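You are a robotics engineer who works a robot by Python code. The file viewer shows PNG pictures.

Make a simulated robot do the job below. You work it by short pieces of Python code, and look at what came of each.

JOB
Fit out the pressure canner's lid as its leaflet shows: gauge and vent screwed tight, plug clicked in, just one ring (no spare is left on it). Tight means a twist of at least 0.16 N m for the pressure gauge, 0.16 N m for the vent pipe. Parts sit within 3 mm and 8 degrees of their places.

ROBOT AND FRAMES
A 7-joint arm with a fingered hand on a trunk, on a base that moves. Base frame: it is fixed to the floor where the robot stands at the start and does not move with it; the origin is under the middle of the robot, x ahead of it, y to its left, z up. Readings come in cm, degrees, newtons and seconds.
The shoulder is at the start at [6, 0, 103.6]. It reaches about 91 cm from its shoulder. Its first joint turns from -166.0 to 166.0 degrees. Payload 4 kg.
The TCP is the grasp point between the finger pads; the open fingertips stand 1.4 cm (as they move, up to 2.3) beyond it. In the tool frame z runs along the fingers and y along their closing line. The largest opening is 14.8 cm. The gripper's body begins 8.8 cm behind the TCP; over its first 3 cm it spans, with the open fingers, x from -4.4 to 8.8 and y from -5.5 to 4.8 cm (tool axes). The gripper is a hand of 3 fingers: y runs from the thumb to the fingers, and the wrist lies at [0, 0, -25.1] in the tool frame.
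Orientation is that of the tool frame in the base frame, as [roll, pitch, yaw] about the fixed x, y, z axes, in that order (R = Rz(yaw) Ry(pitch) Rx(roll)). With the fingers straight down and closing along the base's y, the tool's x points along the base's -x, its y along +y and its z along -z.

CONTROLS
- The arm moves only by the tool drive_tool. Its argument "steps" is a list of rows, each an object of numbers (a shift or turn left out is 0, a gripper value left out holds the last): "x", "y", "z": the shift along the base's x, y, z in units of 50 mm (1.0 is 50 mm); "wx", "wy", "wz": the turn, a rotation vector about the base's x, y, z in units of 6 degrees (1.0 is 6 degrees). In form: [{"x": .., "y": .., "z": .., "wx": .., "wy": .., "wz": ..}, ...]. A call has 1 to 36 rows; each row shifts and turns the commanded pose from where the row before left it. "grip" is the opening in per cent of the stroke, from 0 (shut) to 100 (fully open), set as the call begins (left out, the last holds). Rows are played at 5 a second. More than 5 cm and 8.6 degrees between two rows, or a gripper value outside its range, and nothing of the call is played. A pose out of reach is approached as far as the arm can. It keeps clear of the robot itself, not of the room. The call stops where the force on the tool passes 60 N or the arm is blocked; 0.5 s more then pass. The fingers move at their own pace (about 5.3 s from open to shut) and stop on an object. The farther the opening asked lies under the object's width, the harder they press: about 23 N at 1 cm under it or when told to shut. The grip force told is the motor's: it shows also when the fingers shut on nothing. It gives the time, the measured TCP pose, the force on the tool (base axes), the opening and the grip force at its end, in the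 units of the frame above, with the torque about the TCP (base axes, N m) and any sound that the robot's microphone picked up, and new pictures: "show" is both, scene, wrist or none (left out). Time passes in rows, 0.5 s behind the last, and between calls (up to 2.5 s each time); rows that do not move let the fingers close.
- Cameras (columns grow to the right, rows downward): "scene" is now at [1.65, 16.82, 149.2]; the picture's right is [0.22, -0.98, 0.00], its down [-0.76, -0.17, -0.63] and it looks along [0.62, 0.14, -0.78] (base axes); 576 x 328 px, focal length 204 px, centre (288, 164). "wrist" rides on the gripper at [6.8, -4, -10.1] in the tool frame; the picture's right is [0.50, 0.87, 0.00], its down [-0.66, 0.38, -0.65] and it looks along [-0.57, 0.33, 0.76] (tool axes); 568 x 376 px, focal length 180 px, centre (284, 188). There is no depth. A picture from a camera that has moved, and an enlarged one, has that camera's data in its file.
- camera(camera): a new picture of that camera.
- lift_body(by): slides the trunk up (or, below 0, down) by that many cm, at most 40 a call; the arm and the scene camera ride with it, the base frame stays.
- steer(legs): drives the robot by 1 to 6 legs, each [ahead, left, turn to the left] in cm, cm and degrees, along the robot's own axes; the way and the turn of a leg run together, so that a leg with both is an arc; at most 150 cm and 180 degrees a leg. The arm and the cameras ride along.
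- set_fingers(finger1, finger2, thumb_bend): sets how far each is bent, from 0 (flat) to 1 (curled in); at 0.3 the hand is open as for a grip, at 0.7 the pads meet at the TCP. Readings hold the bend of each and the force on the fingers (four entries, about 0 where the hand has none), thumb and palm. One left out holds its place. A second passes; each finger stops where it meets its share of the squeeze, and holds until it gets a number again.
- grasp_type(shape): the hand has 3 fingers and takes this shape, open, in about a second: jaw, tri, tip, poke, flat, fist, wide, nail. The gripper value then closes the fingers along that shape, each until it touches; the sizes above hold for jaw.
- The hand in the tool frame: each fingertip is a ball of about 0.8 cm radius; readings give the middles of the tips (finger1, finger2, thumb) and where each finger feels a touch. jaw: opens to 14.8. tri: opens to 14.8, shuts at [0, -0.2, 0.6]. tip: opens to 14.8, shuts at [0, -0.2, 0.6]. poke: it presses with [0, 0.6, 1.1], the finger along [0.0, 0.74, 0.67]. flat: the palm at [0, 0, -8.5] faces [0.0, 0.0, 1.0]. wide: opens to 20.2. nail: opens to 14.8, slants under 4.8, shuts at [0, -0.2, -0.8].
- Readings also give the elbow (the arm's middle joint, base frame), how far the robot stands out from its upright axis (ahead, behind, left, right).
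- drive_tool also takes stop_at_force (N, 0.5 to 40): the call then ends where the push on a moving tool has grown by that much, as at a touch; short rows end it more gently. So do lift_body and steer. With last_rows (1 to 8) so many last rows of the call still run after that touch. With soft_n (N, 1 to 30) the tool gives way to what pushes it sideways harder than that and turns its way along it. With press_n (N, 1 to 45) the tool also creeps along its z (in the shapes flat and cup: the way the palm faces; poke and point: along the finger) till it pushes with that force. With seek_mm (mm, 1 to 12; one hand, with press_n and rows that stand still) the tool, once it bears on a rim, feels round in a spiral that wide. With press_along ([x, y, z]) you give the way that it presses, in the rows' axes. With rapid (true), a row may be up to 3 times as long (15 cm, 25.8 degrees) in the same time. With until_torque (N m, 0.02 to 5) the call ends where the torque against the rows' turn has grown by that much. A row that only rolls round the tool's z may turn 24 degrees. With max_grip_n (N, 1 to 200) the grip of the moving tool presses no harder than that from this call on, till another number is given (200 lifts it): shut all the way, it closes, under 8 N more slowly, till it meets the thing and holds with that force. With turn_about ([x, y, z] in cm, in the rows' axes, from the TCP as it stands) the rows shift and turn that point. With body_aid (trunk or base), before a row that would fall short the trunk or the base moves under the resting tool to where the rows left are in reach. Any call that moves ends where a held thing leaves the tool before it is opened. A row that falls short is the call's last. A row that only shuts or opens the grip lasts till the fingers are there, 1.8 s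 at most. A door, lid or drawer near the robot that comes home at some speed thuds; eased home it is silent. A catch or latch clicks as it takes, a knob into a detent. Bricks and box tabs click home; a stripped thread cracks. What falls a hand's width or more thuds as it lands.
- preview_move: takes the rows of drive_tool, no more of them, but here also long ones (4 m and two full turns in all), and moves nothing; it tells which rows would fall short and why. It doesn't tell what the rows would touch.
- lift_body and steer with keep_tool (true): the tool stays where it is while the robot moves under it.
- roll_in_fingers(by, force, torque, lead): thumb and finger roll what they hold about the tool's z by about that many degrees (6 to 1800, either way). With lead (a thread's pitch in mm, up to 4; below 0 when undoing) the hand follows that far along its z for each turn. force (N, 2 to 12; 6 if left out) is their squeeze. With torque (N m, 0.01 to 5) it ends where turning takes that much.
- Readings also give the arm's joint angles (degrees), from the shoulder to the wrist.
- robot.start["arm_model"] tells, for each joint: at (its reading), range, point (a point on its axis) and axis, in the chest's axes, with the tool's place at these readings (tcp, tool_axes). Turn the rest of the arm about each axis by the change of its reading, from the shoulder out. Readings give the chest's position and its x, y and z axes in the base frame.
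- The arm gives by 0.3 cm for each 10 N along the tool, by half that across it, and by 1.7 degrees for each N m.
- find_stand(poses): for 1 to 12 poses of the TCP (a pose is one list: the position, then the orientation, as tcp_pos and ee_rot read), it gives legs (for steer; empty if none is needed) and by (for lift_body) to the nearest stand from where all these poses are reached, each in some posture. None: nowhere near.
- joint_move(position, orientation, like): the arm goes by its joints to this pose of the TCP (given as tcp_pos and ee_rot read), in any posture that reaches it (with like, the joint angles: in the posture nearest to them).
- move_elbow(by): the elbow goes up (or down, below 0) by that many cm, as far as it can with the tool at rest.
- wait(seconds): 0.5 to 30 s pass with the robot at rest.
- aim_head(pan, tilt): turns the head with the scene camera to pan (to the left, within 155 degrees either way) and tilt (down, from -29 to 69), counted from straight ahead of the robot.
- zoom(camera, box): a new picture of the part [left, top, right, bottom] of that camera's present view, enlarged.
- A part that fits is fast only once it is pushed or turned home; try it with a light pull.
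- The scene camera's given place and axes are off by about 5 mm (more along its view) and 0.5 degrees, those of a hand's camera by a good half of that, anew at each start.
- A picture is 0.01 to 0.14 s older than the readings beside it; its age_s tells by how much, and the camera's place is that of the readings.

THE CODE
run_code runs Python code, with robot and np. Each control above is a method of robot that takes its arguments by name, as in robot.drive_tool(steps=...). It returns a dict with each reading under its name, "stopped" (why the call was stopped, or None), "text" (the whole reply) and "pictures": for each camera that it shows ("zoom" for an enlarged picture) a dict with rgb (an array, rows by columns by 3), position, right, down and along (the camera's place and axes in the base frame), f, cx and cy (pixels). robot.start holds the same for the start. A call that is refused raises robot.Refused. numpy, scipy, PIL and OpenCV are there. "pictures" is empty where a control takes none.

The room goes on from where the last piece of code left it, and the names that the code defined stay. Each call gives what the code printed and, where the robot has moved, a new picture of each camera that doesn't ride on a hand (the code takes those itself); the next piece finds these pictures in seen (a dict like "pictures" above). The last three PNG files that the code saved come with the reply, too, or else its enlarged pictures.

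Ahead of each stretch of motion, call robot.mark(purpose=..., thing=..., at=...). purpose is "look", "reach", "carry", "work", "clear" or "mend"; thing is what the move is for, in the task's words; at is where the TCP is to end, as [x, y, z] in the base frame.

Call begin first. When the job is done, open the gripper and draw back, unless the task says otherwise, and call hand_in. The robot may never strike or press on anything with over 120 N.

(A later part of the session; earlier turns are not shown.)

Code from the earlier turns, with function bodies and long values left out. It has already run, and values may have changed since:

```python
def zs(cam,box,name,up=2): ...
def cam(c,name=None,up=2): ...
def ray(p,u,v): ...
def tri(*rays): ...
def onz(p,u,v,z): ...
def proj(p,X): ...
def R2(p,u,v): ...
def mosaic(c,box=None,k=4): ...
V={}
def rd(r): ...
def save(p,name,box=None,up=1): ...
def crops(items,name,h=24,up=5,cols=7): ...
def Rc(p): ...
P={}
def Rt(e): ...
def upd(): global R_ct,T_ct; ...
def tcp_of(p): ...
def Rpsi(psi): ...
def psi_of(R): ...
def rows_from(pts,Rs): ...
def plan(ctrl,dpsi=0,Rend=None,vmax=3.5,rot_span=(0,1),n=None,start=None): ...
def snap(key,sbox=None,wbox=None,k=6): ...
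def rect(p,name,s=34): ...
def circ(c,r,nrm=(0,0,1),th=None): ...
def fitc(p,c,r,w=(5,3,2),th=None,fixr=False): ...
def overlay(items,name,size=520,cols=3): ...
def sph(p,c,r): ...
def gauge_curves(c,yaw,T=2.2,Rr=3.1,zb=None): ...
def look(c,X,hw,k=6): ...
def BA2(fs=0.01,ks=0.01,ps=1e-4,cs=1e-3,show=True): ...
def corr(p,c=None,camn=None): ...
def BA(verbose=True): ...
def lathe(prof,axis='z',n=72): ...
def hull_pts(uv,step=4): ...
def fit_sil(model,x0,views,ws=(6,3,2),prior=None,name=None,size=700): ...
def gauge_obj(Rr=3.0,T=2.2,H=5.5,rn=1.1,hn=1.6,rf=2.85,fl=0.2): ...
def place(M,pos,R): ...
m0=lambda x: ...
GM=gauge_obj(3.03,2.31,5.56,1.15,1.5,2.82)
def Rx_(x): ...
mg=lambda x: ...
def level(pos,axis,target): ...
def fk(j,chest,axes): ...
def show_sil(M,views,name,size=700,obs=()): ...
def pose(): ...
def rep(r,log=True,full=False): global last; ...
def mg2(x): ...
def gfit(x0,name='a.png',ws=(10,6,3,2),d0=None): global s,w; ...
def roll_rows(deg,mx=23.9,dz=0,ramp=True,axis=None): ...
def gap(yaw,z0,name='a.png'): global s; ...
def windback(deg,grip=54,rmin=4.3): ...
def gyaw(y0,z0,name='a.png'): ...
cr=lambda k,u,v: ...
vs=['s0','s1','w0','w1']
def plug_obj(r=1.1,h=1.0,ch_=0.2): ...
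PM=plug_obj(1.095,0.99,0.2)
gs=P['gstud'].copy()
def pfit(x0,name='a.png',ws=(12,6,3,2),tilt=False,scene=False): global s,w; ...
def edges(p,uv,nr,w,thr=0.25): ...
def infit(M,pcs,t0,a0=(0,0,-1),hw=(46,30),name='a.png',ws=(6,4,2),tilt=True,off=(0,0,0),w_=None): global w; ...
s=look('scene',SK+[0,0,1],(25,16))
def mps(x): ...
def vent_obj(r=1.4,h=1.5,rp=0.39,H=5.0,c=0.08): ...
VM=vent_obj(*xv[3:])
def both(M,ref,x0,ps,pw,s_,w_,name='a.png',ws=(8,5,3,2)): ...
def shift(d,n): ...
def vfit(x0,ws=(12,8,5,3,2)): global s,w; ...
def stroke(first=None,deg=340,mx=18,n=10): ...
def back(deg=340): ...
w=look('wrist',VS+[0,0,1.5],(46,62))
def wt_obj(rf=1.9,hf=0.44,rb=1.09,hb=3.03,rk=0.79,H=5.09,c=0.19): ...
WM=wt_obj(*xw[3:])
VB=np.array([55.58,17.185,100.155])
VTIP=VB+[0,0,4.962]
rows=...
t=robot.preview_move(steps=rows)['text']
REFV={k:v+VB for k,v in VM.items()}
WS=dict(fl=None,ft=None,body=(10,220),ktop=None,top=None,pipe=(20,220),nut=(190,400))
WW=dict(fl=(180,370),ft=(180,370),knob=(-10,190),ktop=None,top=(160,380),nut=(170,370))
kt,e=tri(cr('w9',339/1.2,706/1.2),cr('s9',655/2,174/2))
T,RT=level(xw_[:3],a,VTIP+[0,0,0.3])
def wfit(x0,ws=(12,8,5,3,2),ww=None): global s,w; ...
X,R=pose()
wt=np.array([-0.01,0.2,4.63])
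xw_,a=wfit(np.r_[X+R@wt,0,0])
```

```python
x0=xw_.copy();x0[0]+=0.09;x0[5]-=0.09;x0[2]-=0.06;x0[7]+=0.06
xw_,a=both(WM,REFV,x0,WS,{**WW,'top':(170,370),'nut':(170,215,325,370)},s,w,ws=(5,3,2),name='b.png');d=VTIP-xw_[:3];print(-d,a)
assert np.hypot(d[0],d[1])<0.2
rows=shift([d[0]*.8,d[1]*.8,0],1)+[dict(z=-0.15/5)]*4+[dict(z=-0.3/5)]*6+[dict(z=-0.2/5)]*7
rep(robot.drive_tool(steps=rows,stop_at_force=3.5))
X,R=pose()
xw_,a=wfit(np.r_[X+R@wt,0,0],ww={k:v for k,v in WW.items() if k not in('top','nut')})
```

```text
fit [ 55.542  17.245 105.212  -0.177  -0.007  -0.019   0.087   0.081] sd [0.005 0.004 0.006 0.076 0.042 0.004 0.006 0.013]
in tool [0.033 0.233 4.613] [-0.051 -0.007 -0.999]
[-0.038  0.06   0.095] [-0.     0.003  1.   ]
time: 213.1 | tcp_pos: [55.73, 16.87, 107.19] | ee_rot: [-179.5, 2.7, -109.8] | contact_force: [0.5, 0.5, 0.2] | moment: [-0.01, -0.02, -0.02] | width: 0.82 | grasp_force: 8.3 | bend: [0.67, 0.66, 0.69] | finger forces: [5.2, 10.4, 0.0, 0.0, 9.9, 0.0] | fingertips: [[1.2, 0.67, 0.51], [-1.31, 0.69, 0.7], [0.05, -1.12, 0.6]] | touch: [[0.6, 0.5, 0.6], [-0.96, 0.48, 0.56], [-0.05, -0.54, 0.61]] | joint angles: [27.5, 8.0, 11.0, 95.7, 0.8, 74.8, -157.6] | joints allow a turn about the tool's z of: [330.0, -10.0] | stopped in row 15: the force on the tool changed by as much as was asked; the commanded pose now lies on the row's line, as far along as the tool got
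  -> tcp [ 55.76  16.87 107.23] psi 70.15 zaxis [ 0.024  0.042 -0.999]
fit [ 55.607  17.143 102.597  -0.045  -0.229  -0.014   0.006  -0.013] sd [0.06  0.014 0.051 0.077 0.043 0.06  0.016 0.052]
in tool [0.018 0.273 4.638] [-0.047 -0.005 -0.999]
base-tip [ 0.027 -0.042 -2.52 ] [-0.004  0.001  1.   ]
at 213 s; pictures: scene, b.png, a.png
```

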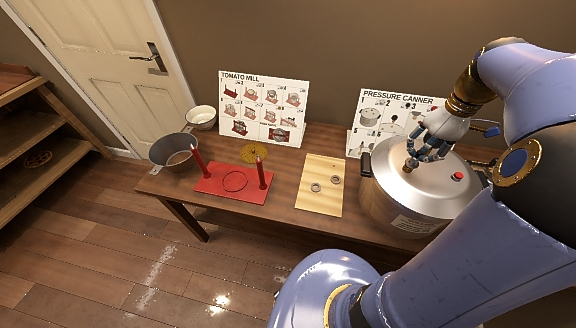

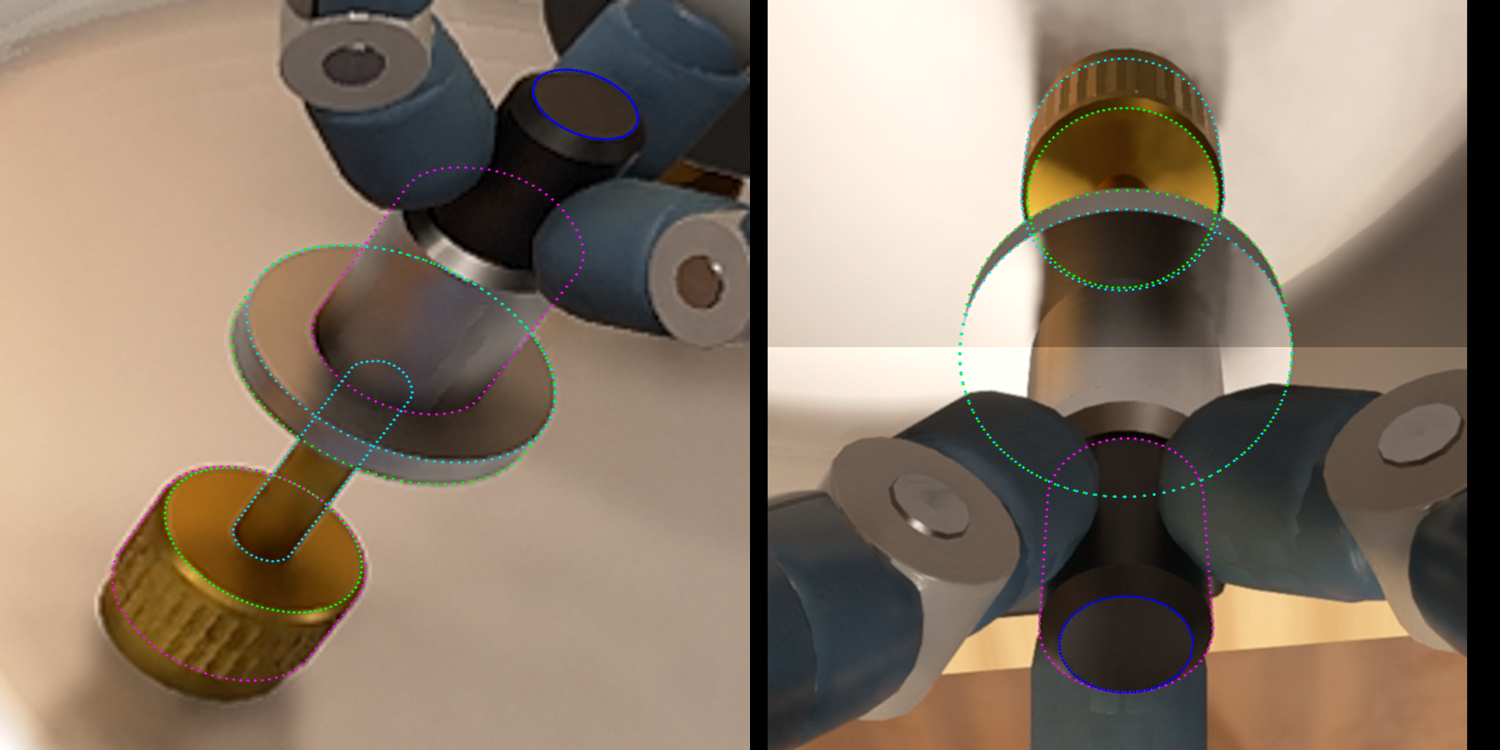

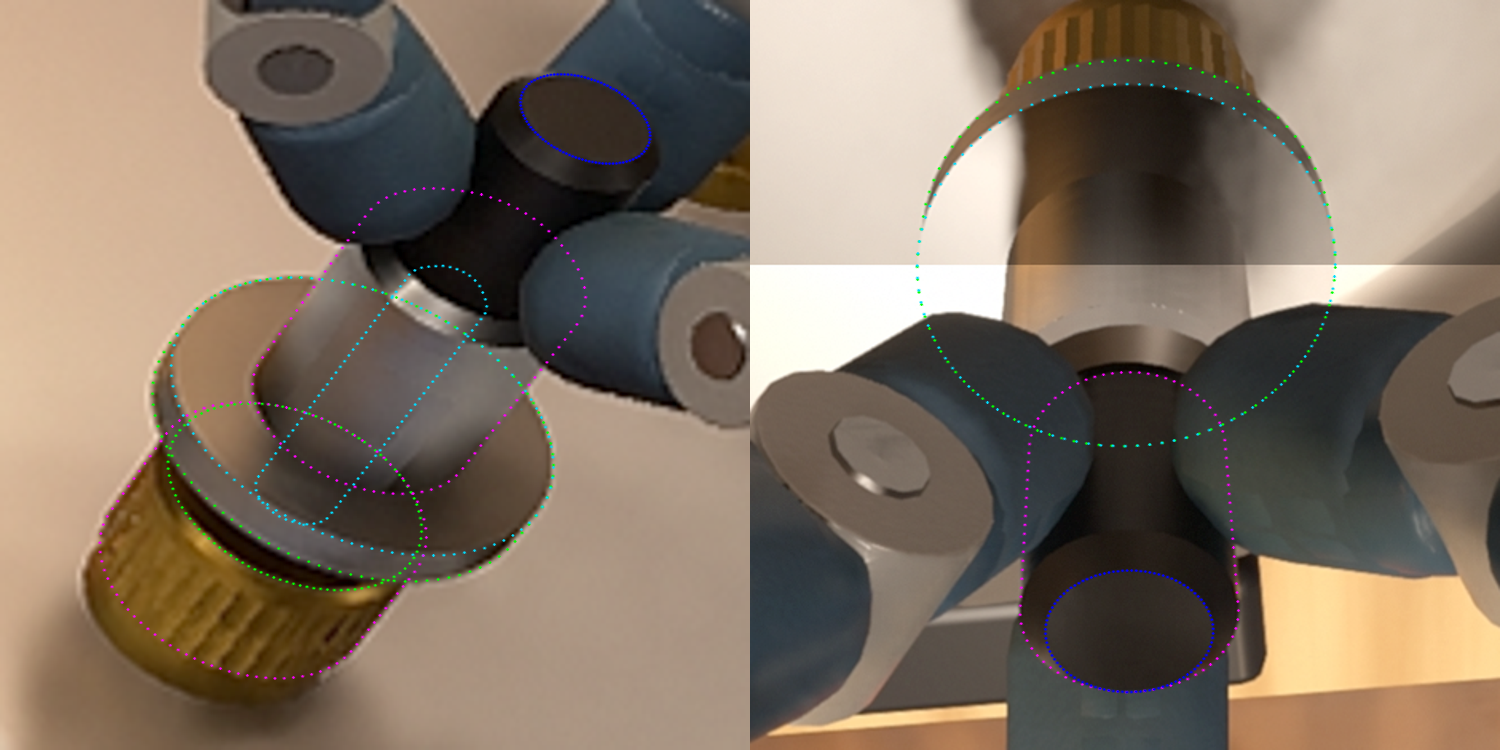

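```python
def ring_obj(r=2.1,h=1.0,rc=1.27,c=0.1): return dict(ring=lathe([(r,0),(r,-h)]),rtop=lathe([(r,0)]),rch=lathe([(rc,0)]),rbore=lathe([(rc-c,-c)]))
xr=fit_sil(lambda x:place(ring_obj(*x[3:]),x[:3],np.eye(3)),np.r_[P['ring1'],2.1,1.0,1.26,.1],[(V[k],dict(ring=None,rtop=None,rch=None,**({'rbore':None} if k=='w6' else {}))) for k in vs+['w6']],ws=(4,3,2),name='b.png',size=400)
RM=ring_obj(*xr[3:]);RG=xr[:3].copy()
robot.mark(purpose='clear',thing='weight',at=[55.7,16.9,107.2])
r=robot.drive_tool(steps=[{}]*3,grip=36);rep(r);assert max(r['finger forces'])<0.5 and r['width']>2.5
X,R=pose();T=np.r_[RG[:2],78.9]
rows=plan([[55.6,17.2,112],[55.6,17.2,119],[50,32,114],[T[0],T[1],112],[T[0],T[1],98],[T[0],T[1],90],T],dpsi=-110,Rend=Rpsi(-40),rot_span=(0.12,0.9),vmax=3.6)
print(plan.pts.round(1));t=robot.preview_move(steps=rows)['text'];print(t);assert t.startswith('every')
robot.mark(purpose='reach',thing='ring',at=T.round(1).tolist())
rep(robot.drive_tool(steps=rows));print(T)
X,R=pose()
RP=dict(ring=None,rtop=None,rch=None,rbore=None)
rt,ra=infit(RM,RP,R.T@(RG-X),R.T@[0,0,1],hw=(60,45),ws=(14,10,6,3,2),tilt=False)
save(w,'c.png',up=1.4)
```

```text
fit [49.17  41.963 78.045  2.096  0.975  1.271  0.097] sd [0.004 0.002 0.007 0.002 0.011 0.002 0.003]
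time: 215.0 | tcp_pos: [55.74, 16.88, 107.17] | ee_rot: [-179.5, 2.7, -109.8] | contact_force: [1.2, -0.7, 0.2] | mean force: [0.07, -0.18, 0.44] | moment: [0.01, -0.02, -0.05] | width: 5.28 | grasp_force: 0.0 | bend: [0.56, 0.56, 0.56] | finger forces: [0.0, 0.0, 0.0, 0.0, 0.1, 0.0] | fingertips: [[3.09, 1.7, 0.61], [-3.03, 1.68, 0.57], [-0.01, -3.47, 0.65]] | joint angles: [27.5, 8.0, 11.0, 95.8, 0.8, 74.7, -157.6] | joints allow a turn about the tool's z of: [330.0, -10.0]
  -> tcp [ 55.76  16.88 107.2 ] psi 70.15 zaxis [ 0.025  0.042 -0.999]
[[ 55.8  16.9 107.2]
 [ 55.7  16.9 107.5]
 [ 55.7  17.  108.5]
 [ 55.6  17.3 110.2]
 [ 55.2  18.5 112.2]
 [ 54.3  21.  113.6]
 [ 53.3  24.3 113.8]
 [ 52.4  27.7 113.1]
 [ 51.5  30.9 111.7]
 [ 50.8  33.7 109.8]
 [ 50.3  36.2 107.4]
 [ 49.8  38.3 104.5]
 [ 49.5  39.8 101.3]
 [ 49.3  40.8  97.9]
 [ 49.2  41.4  94.4]
 [ 49.2  41.8  90.9]
 [ 49.2  41.9  87.4]
 [ 49.2  42.   84.3]
 [ 49.2  42.   81.9]
 [ 49.2  42.   80.3]
 [ 49.2  42.   79.2]
 [ 49.2  42.   78.9]]
every row is in reach
fingertips at the last pose, as now bent (base frame): [[47.9, 45.2, 78.3], [52.5, 41.3, 78.3], [46.8, 39.3, 78.3]]
time: 219.7 | tcp_pos: [49.17, 42.04, 78.85] | ee_rot: [-179.8, 0.3, 139.8] | contact_force: [0.1, 0.5, -0.4] | moment: [0.02, 0.0, -0.02] | width: 5.28 | grasp_force: 0.1 | bend: [0.56, 0.56, 0.56] | finger forces: [0.1, 0.0, 0.0, 0.0, 0.0, 0.0] | fingertips: [[3.09, 1.7, 0.61], [-3.03, 1.68, 0.57], [-0.01, -3.47, 0.65]] | joint angles: [-12.3, 36.3, 8.5, 109.4, -9.3, 35.1, -3.7] | joints allow a turn about the tool's z of: [230.0, -210.0]
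  -> tcp [49.14 41.95 78.92] psi -40.18 zaxis [ 0.002 -0.005 -1.   ]
[49.17  41.963 78.9  ]
fit [49.13  41.959 78.068  0.029  0.002] sd [0.004 0.001 0.005 0.001 0.001]
in tool [-0.027  0.116  0.8  ] axis [-0.005 -0.003 -1.   ]
at 220 s; pictures: scene, b.png, a.png, c.png
```

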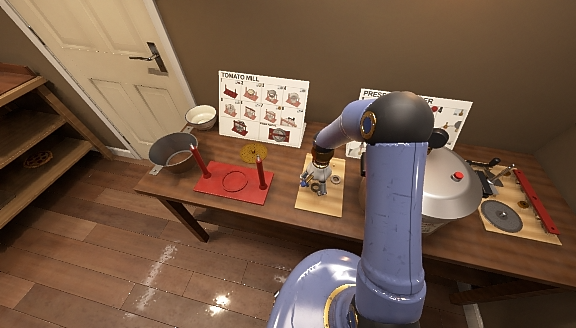

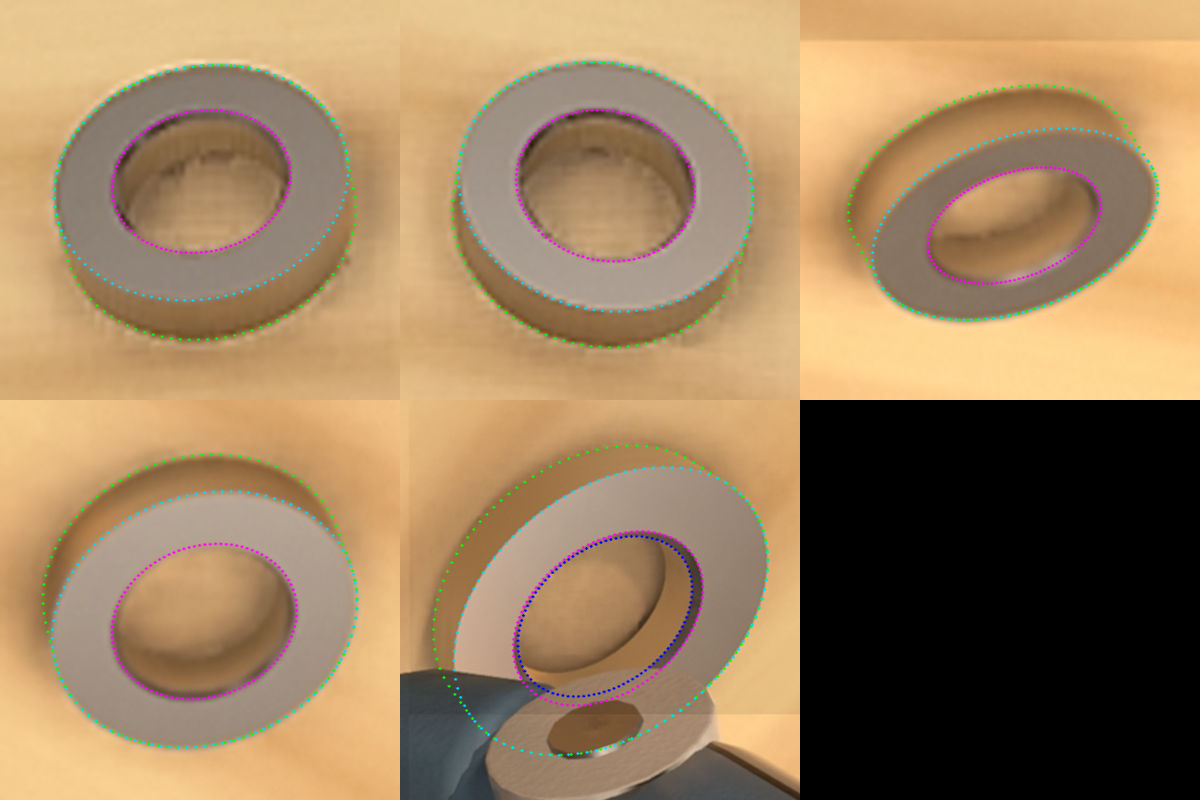

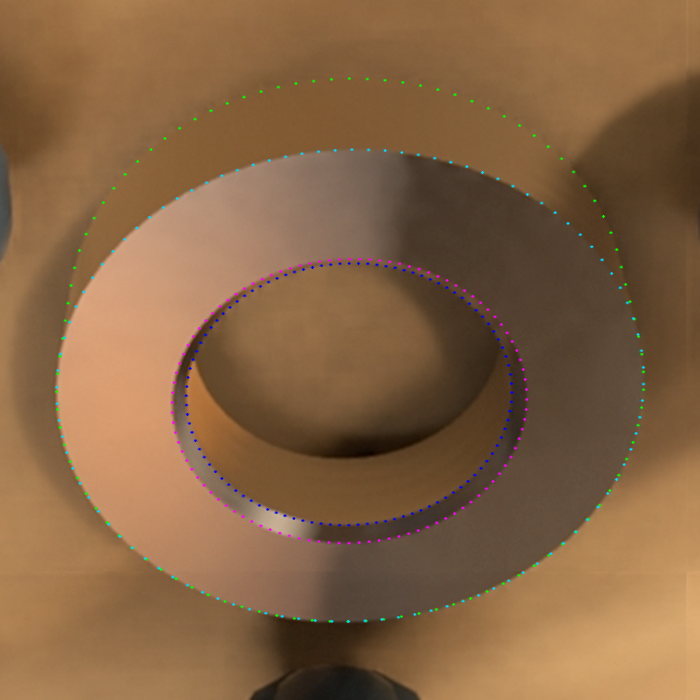

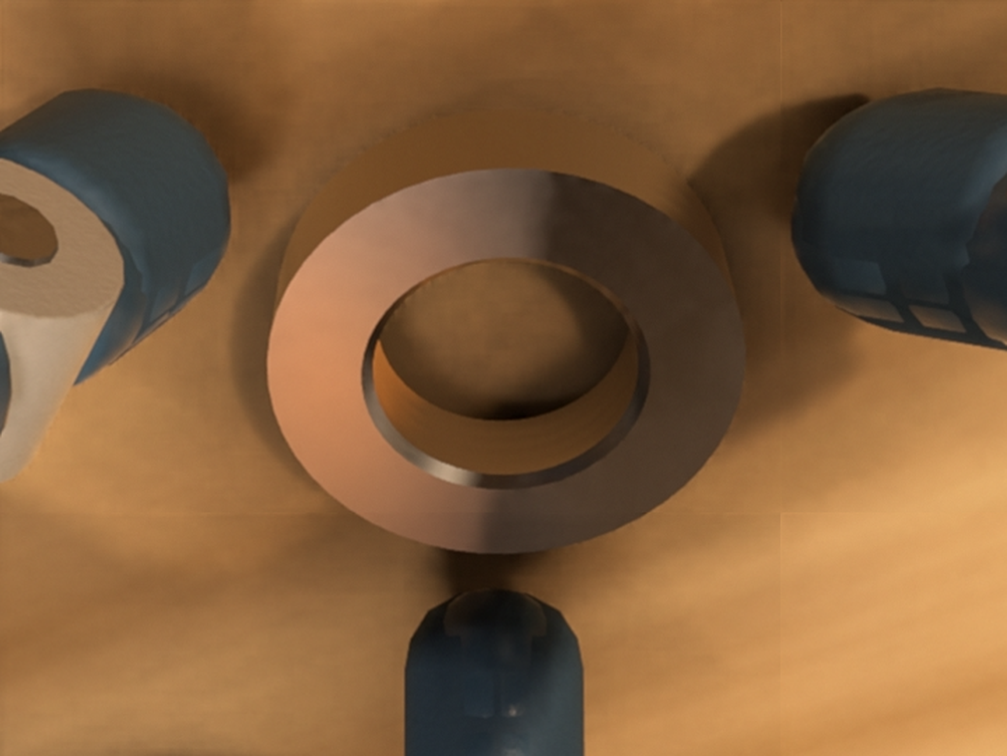

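```python
d=R@np.array([rt[0],rt[1]-0.05,0])
robot.mark(purpose='reach',thing='ring',at=[49.2,42.0,78.4])
rep(robot.drive_tool(steps=shift([d[0],d[1],-0.3],2)+[dict(z=-0.1/5)]*6,stop_at_force=2.5))
rep(robot.drive_tool(steps=[{}]*6,grip=0,max_grip_n=5,press_n=2))
RP=dict(ring=(245,295,0,180),rtop=(235,305,-10,190),rch=None,rbore=None)
rt,ra=infit(RM,RP,[0,0.08,0.35],hw=(60,45),ws=(16,10,6,3,2))
save(w,'c.png',up=1.4)
```

```text
time: 221.4 | tcp_pos: [49.17, 42.03, 78.52] | ee_rot: [-179.8, 0.3, 139.8] | contact_force: [-0.2, -0.5, 0.5] | moment: [0.04, -0.04, 0.02] | width: 5.33 | grasp_force: 0.0 | bend: [0.56, 0.56, 0.56] | finger forces: [0.3, 0.7, 0.0, 0.0, 0.0, 0.1] | fingertips: [[3.09, 1.7, 0.61], [-3.03, 1.68, 0.57], [-0.01, -3.47, 0.65]] | touch: [[2.91, 1.68, 1.47], [-2.84, 2.1, 1.48], -] | joint angles: [-12.5, 36.9, 8.4, 109.4, -9.4, 34.5, -3.5] | joints allow a turn about the tool's z of: [230.0, -210.0] | stopped in row 6: the force on the tool changed by as much as was asked; the commanded pose now lies on the row's line, as far along as the tool got
  -> tcp [49.16 42.04 78.55] psi -40.19 zaxis [ 0.003 -0.006 -1.   ]
time: 223.7 | tcp_pos: [49.06, 42.02, 78.54] | ee_rot: [-179.9, 0.3, 139.8] | contact_force: [-0.1, -0.6, 4.3] | mean force: [0.12, -0.71, 1.89] | moment: [-0.03, -0.05, -0.01] | width: 3.49 | grasp_force: 5.3 | bend: [0.6, 0.59, 0.61] | finger forces: [4.6, 6.1, 0.0, 0.0, 6.2, 0.1] | fingertips: [[2.29, 1.34, 0.54], [-2.46, 1.42, 0.64], [0.05, -2.46, 0.68]] | touch: [[1.73, 1.1, 0.67], [-1.98, 1.14, 0.86], [0.14, -1.98, 0.73]] | joint angles: [-12.7, 36.8, 8.3, 109.5, -9.4, 34.4, -3.4] | joints allow a turn about the tool's z of: [230.0, -210.0]
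  -> tcp [49.05 42.07 78.55] psi -40.19 zaxis [ 0.003 -0.005 -1.   ]
fit [49.103 42.307 78.128 -0.006  0.01 ] sd [0.007 0.002 0.009 0.122 0.113]
in tool [0.003 0.216 0.376] axis [-0.006 -0.001 -1.   ]
at 224 s; pictures: scene, a.png, c.png
```

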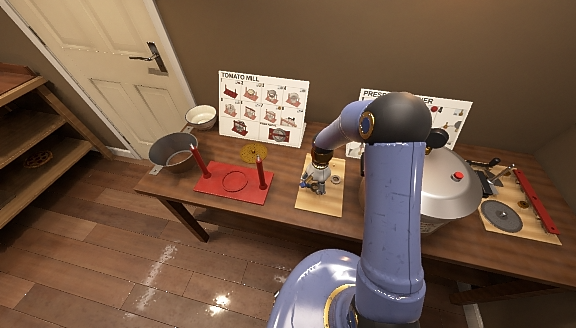

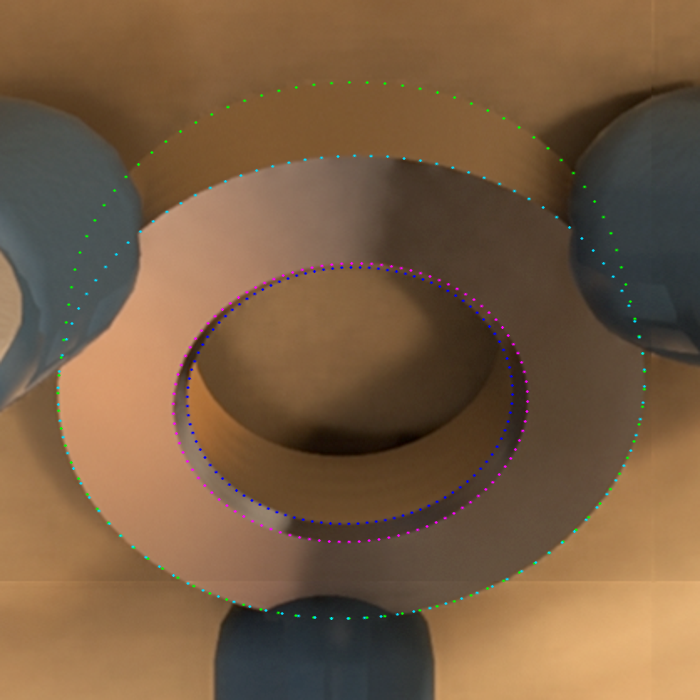

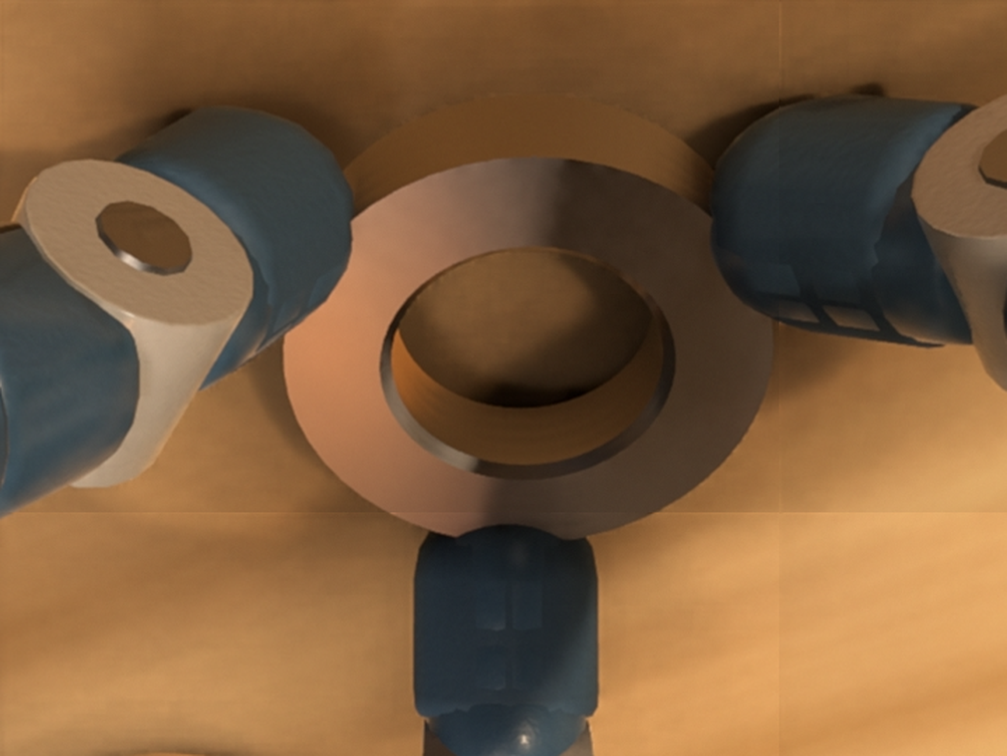

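```python
robot.mark(purpose='carry',thing='ring',at=[55.7,17.1,110.2])
rep(robot.drive_tool(steps=[dict(z=v/5) for v in(0.25,0.5,0.8,0.9)]))
rt,ra=infit(RM,RP,rt,ra,hw=(60,45),ws=(16,10,6,3,2))
```

```text
time: 224.9 | tcp_pos: [49.28, 42.19, 80.93] | ee_rot: [-179.8, 0.3, 139.8] | contact_force: [0.7, -0.1, -0.7] | moment: [0.01, 0.03, 0.04] | width: 3.46 | grasp_force: 4.9 | bend: [0.6, 0.59, 0.61] | finger forces: [4.1, 4.4, 0.0, 0.0, 4.6, 0.0] | fingertips: [[2.29, 1.34, 0.54], [-2.46, 1.42, 0.64], [0.05, -2.46, 0.68]] | touch: [[1.76, 1.08, 0.55], [-1.88, 1.14, 0.57], [-0.02, -1.98, 0.62]] | joint angles: [-12.1, 34.0, 9.0, 109.0, -8.7, 37.8, -4.0] | joints allow a turn about the tool's z of: [230.0, -210.0]
  -> tcp [49.21 42.15 80.91] psi -40.22 zaxis [ 0.002 -0.005 -1.   ]
fit [49.338 42.344 80.418  0.03   0.744] sd [0.008 0.002 0.011 0.125 0.13 ]
in tool [-0.009  0.227  0.409] axis [-0.015  0.007 -1.   ]
at 225 s; pictures: scene, a.png
```

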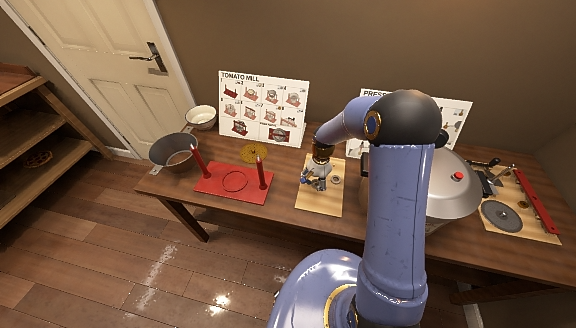

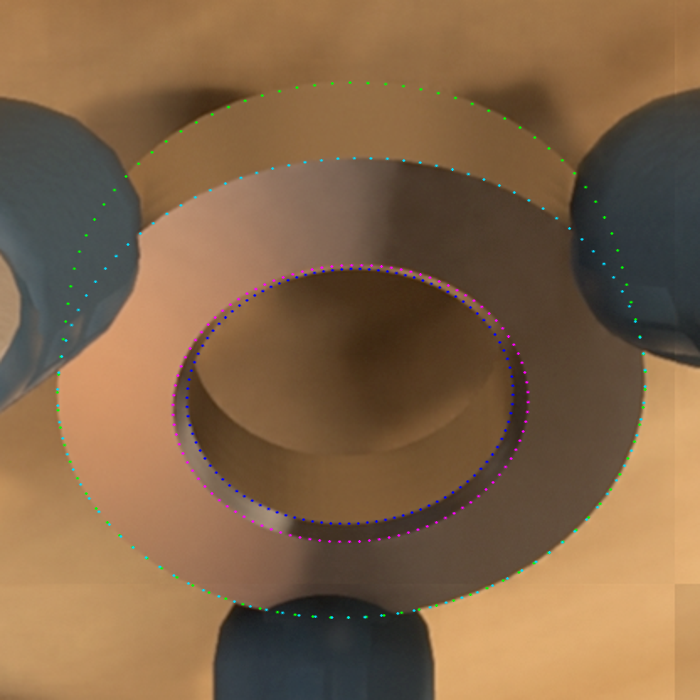

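```python
X,R=pose();T=np.r_[VB[:2],109.8]-Rpsi(70)@rt
rows=plan([[X[0],X[1],102],[X[0],X[1]-2,115],[53,26,116],[T[0],T[1],116],T],dpsi=110.2,Rend=Rpsi(70),rot_span=(0.2,0.95),vmax=3.0)
print(plan.pts.round(1)[-10:]);t=robot.preview_move(steps=rows)['text'];print(t);assert t.startswith('every')
robot.mark(purpose='carry',thing='ring',at=T.round(1).tolist())
rep(robot.drive_tool(steps=rows));print(T)
X,R=pose()
V['w10']=look('wrist',X+R@rt+[0,0,-2.5],(46,62));V['s10']=look('scene',VTIP+[0,0,1.0],(45,27))
rt,ra=infit(RM,RP,rt,ra,w_=V['w10'],ws=(10,6,3,2))
save(V['w10'],'b.png',up=1.2);save(V['s10'],'c.png',up=2)
```

```text
[[ 51.7  31.6 112.3]
 [ 52.4  29.  113.5]
 [ 53.1  26.2 114.2]
 [ 53.9  23.4 114.4]
 [ 54.7  20.9 114.1]
 [ 55.2  18.9 113.4]
 [ 55.6  17.7 112.3]
 [ 55.8  17.2 111.2]
 [ 55.8  17.1 110.5]
 [ 55.8  17.1 110.2]]
every row is in reach
fingertips at the last pose, as now bent (base frame): [[53.7, 15.3, 109.6], [55.2, 19.7, 109.6], [58.0, 16.2, 109.6]]
time: 230.1 | tcp_pos: [55.68, 16.91, 110.16] | ee_rot: [-180.0, -0.1, -109.8] | contact_force: [-1.1, 0.5, -1.1] | moment: [0.02, -0.02, -0.04] | width: 3.46 | grasp_force: 5.5 | bend: [0.6, 0.59, 0.61] | finger forces: [4.0, 4.6, 0.0, 0.0, 4.7, 0.1] | fingertips: [[2.29, 1.34, 0.54], [-2.46, 1.42, 0.64], [0.05, -2.46, 0.68]] | touch: [[1.79, 1.07, 0.64], [-1.88, 1.06, 0.58], [0.03, -1.92, 0.57]] | joint angles: [24.4, 8.7, 9.5, 89.6, -1.6, 81.8, -155.6] | joints allow a turn about the tool's z of: [330.0, -20.0]
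  -> tcp [ 55.72  16.91 110.2 ] psi 70.13 zaxis [ 0.    -0.002 -1.   ]
[ 55.79   17.099 110.209]
fit [ 55.565  17.026 109.852  -1.03   -0.155] sd [0.003 0.008 0.01  0.123 0.127]
in tool [0.007 0.217 0.387] axis [-0.014  0.007 -1.   ]
at 230 s; pictures: scene, a.png, b.png, c.png
```

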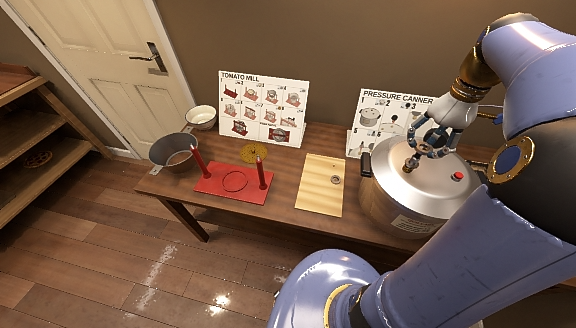

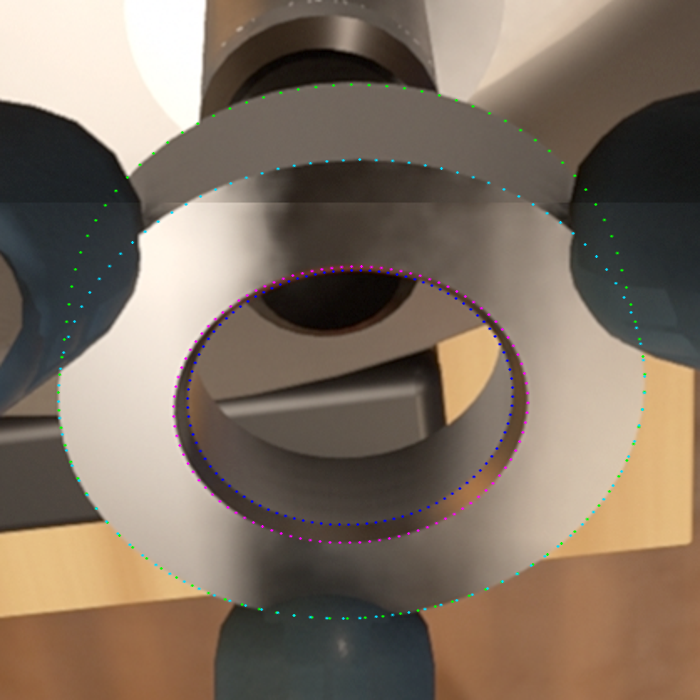

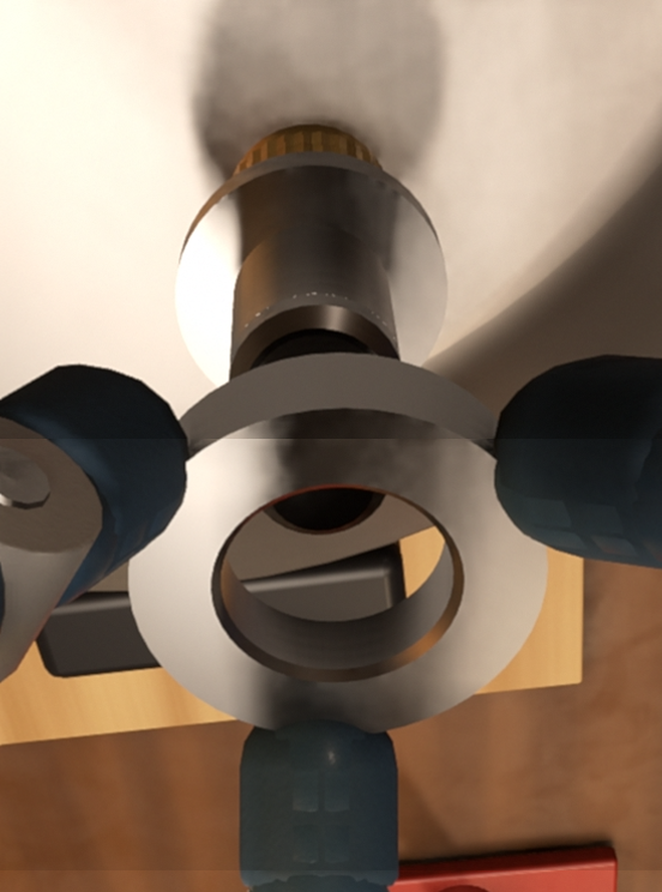

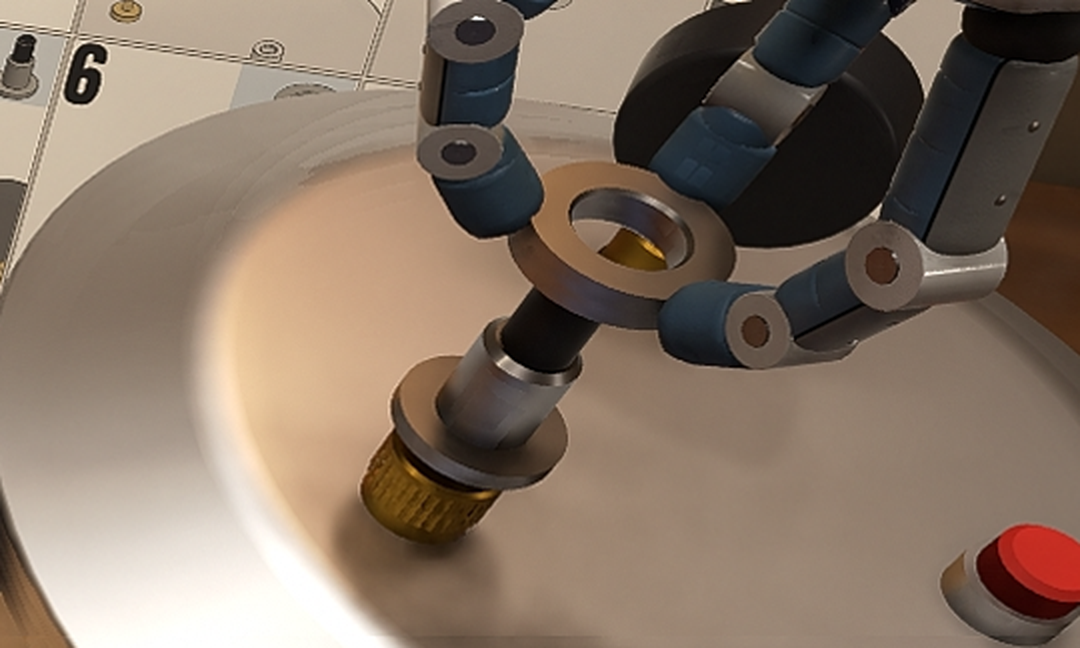

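```python
WM['sh']=lathe([(1.091,3.046-.19)])
def rw(x):
    D={**place(RM,x[:3],Rx_([x[3],x[4],0])),**place(WM,x[5:8],Rx_([x[8],x[9],0]))};D.update({k+'_w':v+x[10:13] for k,v in D.items()});return D
def rfit(s_,w_,wx,ps,pw,ws=(8,5,3,2)):
    X,R=pose();Xc,Rc_=tcp_of(w_);d0=Xc-X;a=Rc_@ra
    x=fit_sil(rw,np.r_[X+Rc_@rt,np.degrees([-a[1],a[0]]),wx,d0],[(s_,ps),(w_,{k+'_w':v for k,v in pw.items()})],ws=ws,prior=[9,9,9,90,90,.05,.05,.05,9,9,.1,.1,.1],name='a.png',size=750)
    sh=x[5:8]+Rx_([x[8],x[9],0])[:,2]*2.9;rb=x[:3]-Rx_([x[3],x[4],0])[:,2]
    print('shoulder - ring bottom',sh-rb);return x,sh-rb
xq,d=rfit(V['s10'],V['w10'],np.r_[55.59,17.16,102.6,0,0],dict(ring=None,rtop=None,rch=None,fl=None,ft=None,body=(10,220),sh=(0,230)),{**RP,'fl':(150,390),'ft':(150,390),'sh':(185,355),'knob':(50,130)})
```

```text
fit [ 55.501  17.067 109.711  -0.798  -0.22   55.59   17.164 102.597   0.245   0.093   0.058  -0.022   0.115] sd [0.031 0.009 0.025 0.107 0.113 0.031 0.009 0.027 0.097 0.094 0.031 0.01  0.027]
shoulder - ring bottom [ 0.09   0.098 -3.214]
at 230 s; pictures: a.png
```

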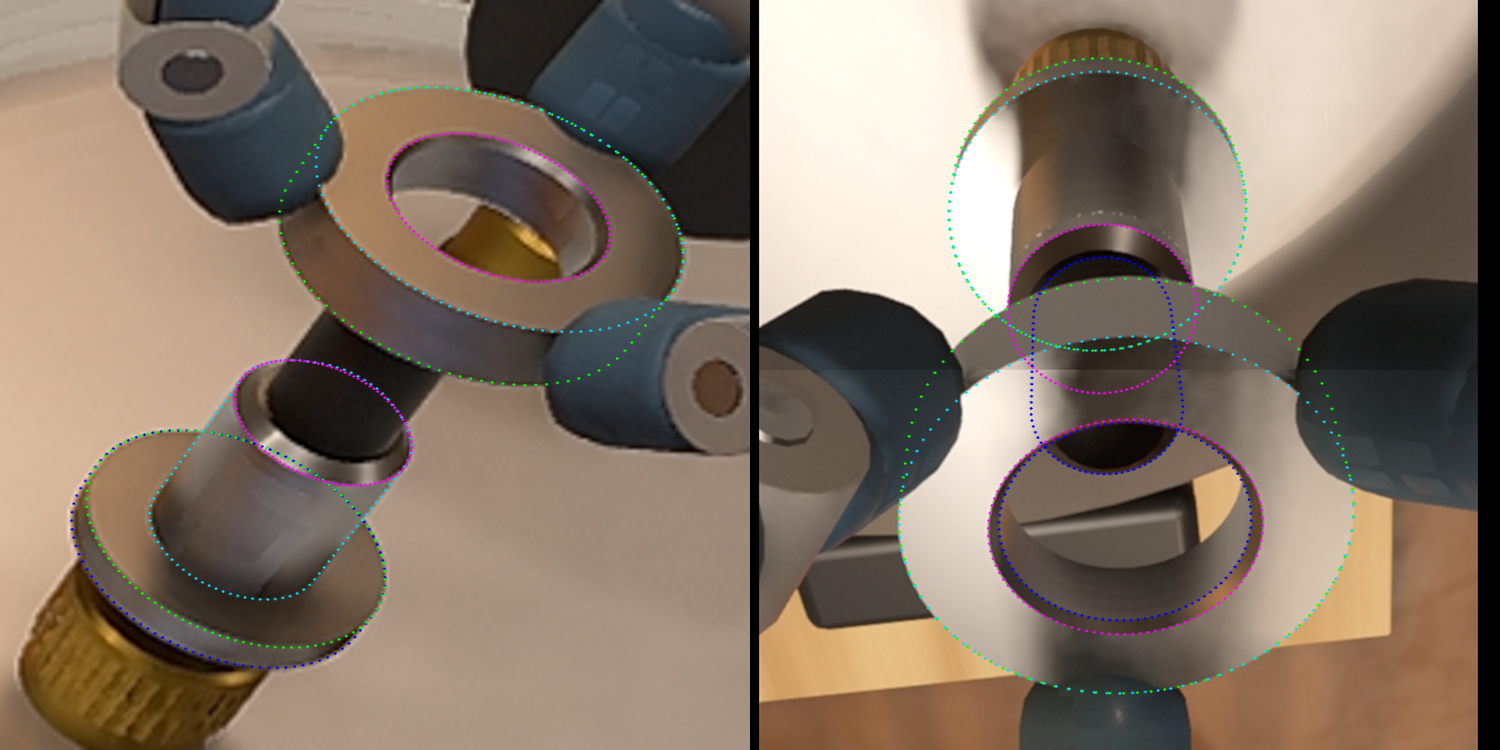

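```python
robot.mark(purpose='carry',thing='ring',at=[55.8,17.0,104.5])
rows=[dict(x=0.03/5,y=0.035/5,z=-v/5,wx=0.25/6) for v in(0.25,0.4,0.5)]+[dict(z=-0.5/5)]*3+[dict(z=-0.25/5)]*3+[dict(z=-0.35/5)]*5+[dict(z=-0.15/5)]*6
rep(robot.drive_tool(steps=rows,stop_at_force=3))
X,R=pose()
w=look('wrist',X+R@rt+[0,0,1],(52,62));s=look('scene',VTIP+[0,0,0.0],(45,27))
xq,d=rfit(s,w,xq[5:10],dict(ring=None,rtop=None,fl=(40,200),knob=None,ktop=None,sh=(0,230)),dict(ring=(245,295),rtop=RP['rtop'],rch=(150,390),sh=(185,355),knob=(-10,190),ktop=None),ws=(12,8,5,3,2))
print('ring bottom above flange',xq[2]-0.99-(xq[7]+0.45))
```

```text
time: 234.6 | tcp_pos: [55.86, 17.05, 104.47] | ee_rot: [179.6, 0.7, -109.9] | contact_force: [0.2, 0.2, 1.4] | moment: [0.02, -0.02, 0.03] | width: 3.47 | grasp_force: 5.1 | bend: [0.6, 0.6, 0.61] | finger forces: [4.1, 5.2, 0.1, 0.1, 5.4, 0.1] | fingertips: [[2.29, 1.34, 0.54], [-2.22, 1.49, 0.56], [0.02, -2.45, 0.63]] | touch: [[1.81, 1.09, 0.61], [-1.75, 1.05, 0.63], [-0.02, -1.92, 0.58]] | joint angles: [24.6, 10.1, 9.3, 97.9, -0.9, 72.3, -155.9] | joints allow a turn about the tool's z of: [330.0, -20.0] | stopped in row 20: the force on the tool changed by as much as was asked; the commanded pose now lies on the row's line, as far along as the tool got
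  -> tcp [ 55.81  17.1  104.48] psi 70.09 zaxis [-0.003  0.014 -1.   ]
fit [ 55.566  17.232 104.077   0.544   0.344  55.546  17.214 102.606  -0.026   0.294   0.015   0.103  -0.053] sd [0.032 0.009 0.028 0.162 0.174 0.032 0.012 0.028 0.135 0.097 0.032 0.011 0.029]
shoulder - ring bottom [ 0.001 -0.027  2.429]
ring bottom above flange 0.030427455026440953
at 235 s; pictures: scene, a.png
```

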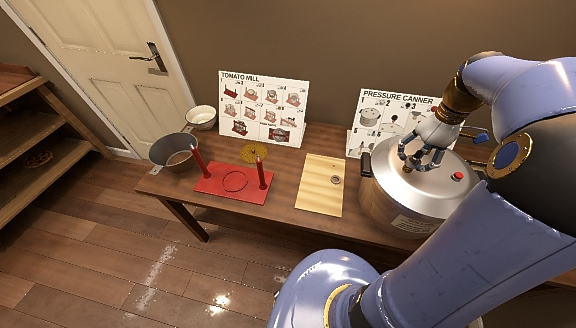

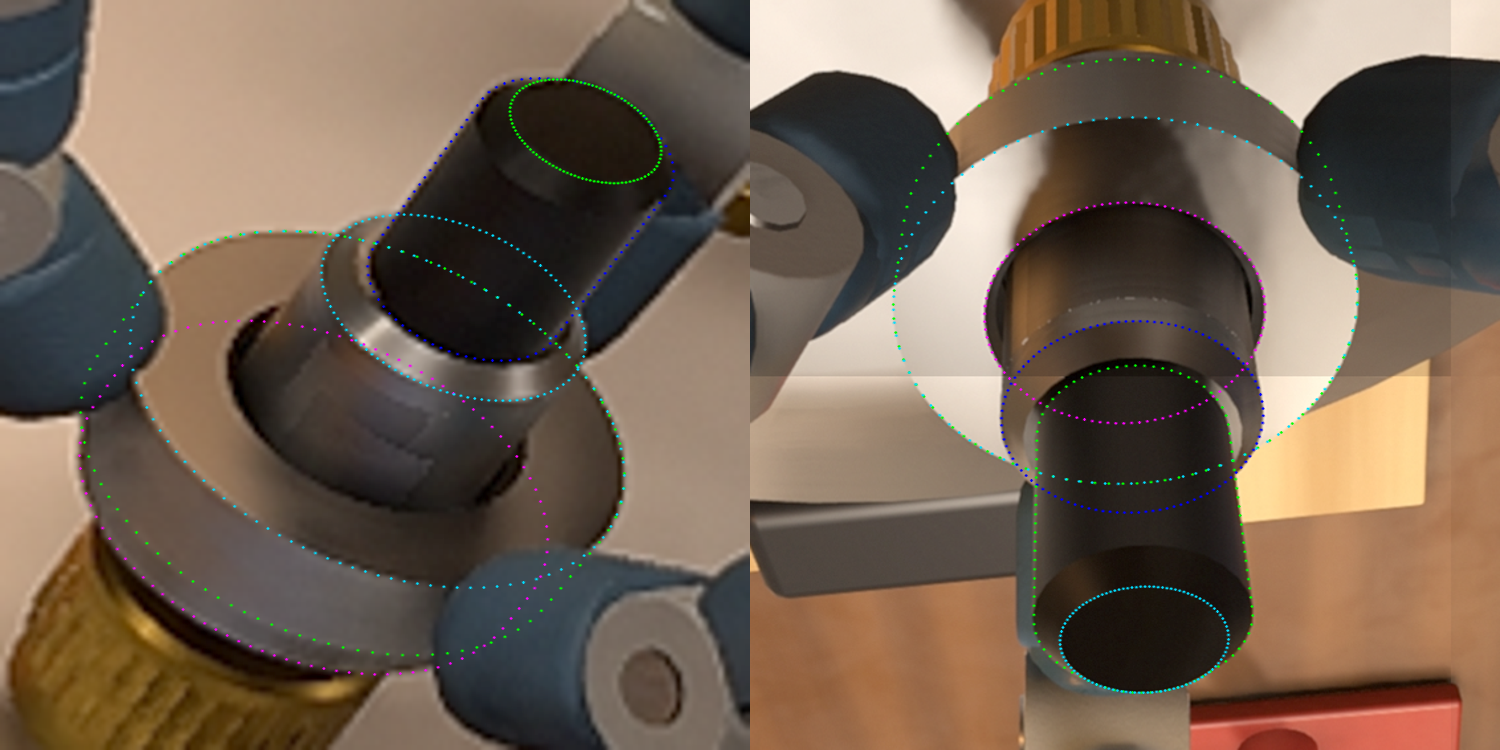

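```python
robot.mark(purpose='clear',thing='ring',at=[50,17,119])
r=robot.drive_tool(steps=[{}]*2,grip=50);assert max(r['finger forces'])<0.5 and r['width']>4.8;last=r
X,R=pose()
rep(robot.drive_tool(steps=plan([[X[0],X[1],112],[X[0],X[1],117],[50,17,119]],vmax=3)))
s=mosaic('scene',[385,118,481,200],6);save(s,'a.png',up=2)
w=mosaic('wrist',[120,40,400,260],4);save(w,'b.png')
def mf(x):
    return {**place(RM,[55.58,17.185+x[0],x[1]],np.eye(3)),**place(WM,[55.58,17.185+x[2],x[3]],np.eye(3)),**place(PM,[59.8,4.28+x[4],x[5]],Rx_([1.8,-3.4,0])),**{'g'+k:v for k,v in place(GM,[gs[0],gs[1]+x[6],x[7]],Rt([0,0,x[8]])).items()}}
x=fit_sil(mf,[0,104.05,0,102.6,0,101.57,0,100.2,172],[(s,dict(ring=None,rtop=None,knob=None,ktop=None,head=None,top=None,gdisc=None,gnut=(15,215)))],ws=(6,4,3),name='c.png',size=1000)
```

```text
time: 238.1 | tcp_pos: [50.14, 17.01, 119.21] | ee_rot: [179.8, 0.8, -109.8] | contact_force: [0.7, 0.7, -0.6] | moment: [-0.01, -0.01, 0.0] | width: 7.34 | grasp_force: 0.0 | bend: [0.5, 0.5, 0.5] | finger forces: [0.0, 0.0, 0.0, 0.0, 0.0, 0.0] | fingertips: [[3.88, 2.2, 0.58], [-3.97, 2.28, 0.64], [0.09, -4.53, 0.6]] | joint angles: [25.0, 0.3, 8.8, 83.7, 0.7, 96.1, -156.9] | joints allow a turn about the tool's z of: [320.0, -10.0]
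  -> tcp [ 50.11  16.95 119.12] psi 70.12 zaxis [-0.     0.014 -1.   ]
fit [  0.04  104.064   0.036 102.609  -0.012 101.548   0.002 100.179 171.762] sd [0.006 0.008 0.005 0.007 0.006 0.006 0.012 0.01  0.994]
at 238 s; pictures: scene, a.png, b.png, c.png
```

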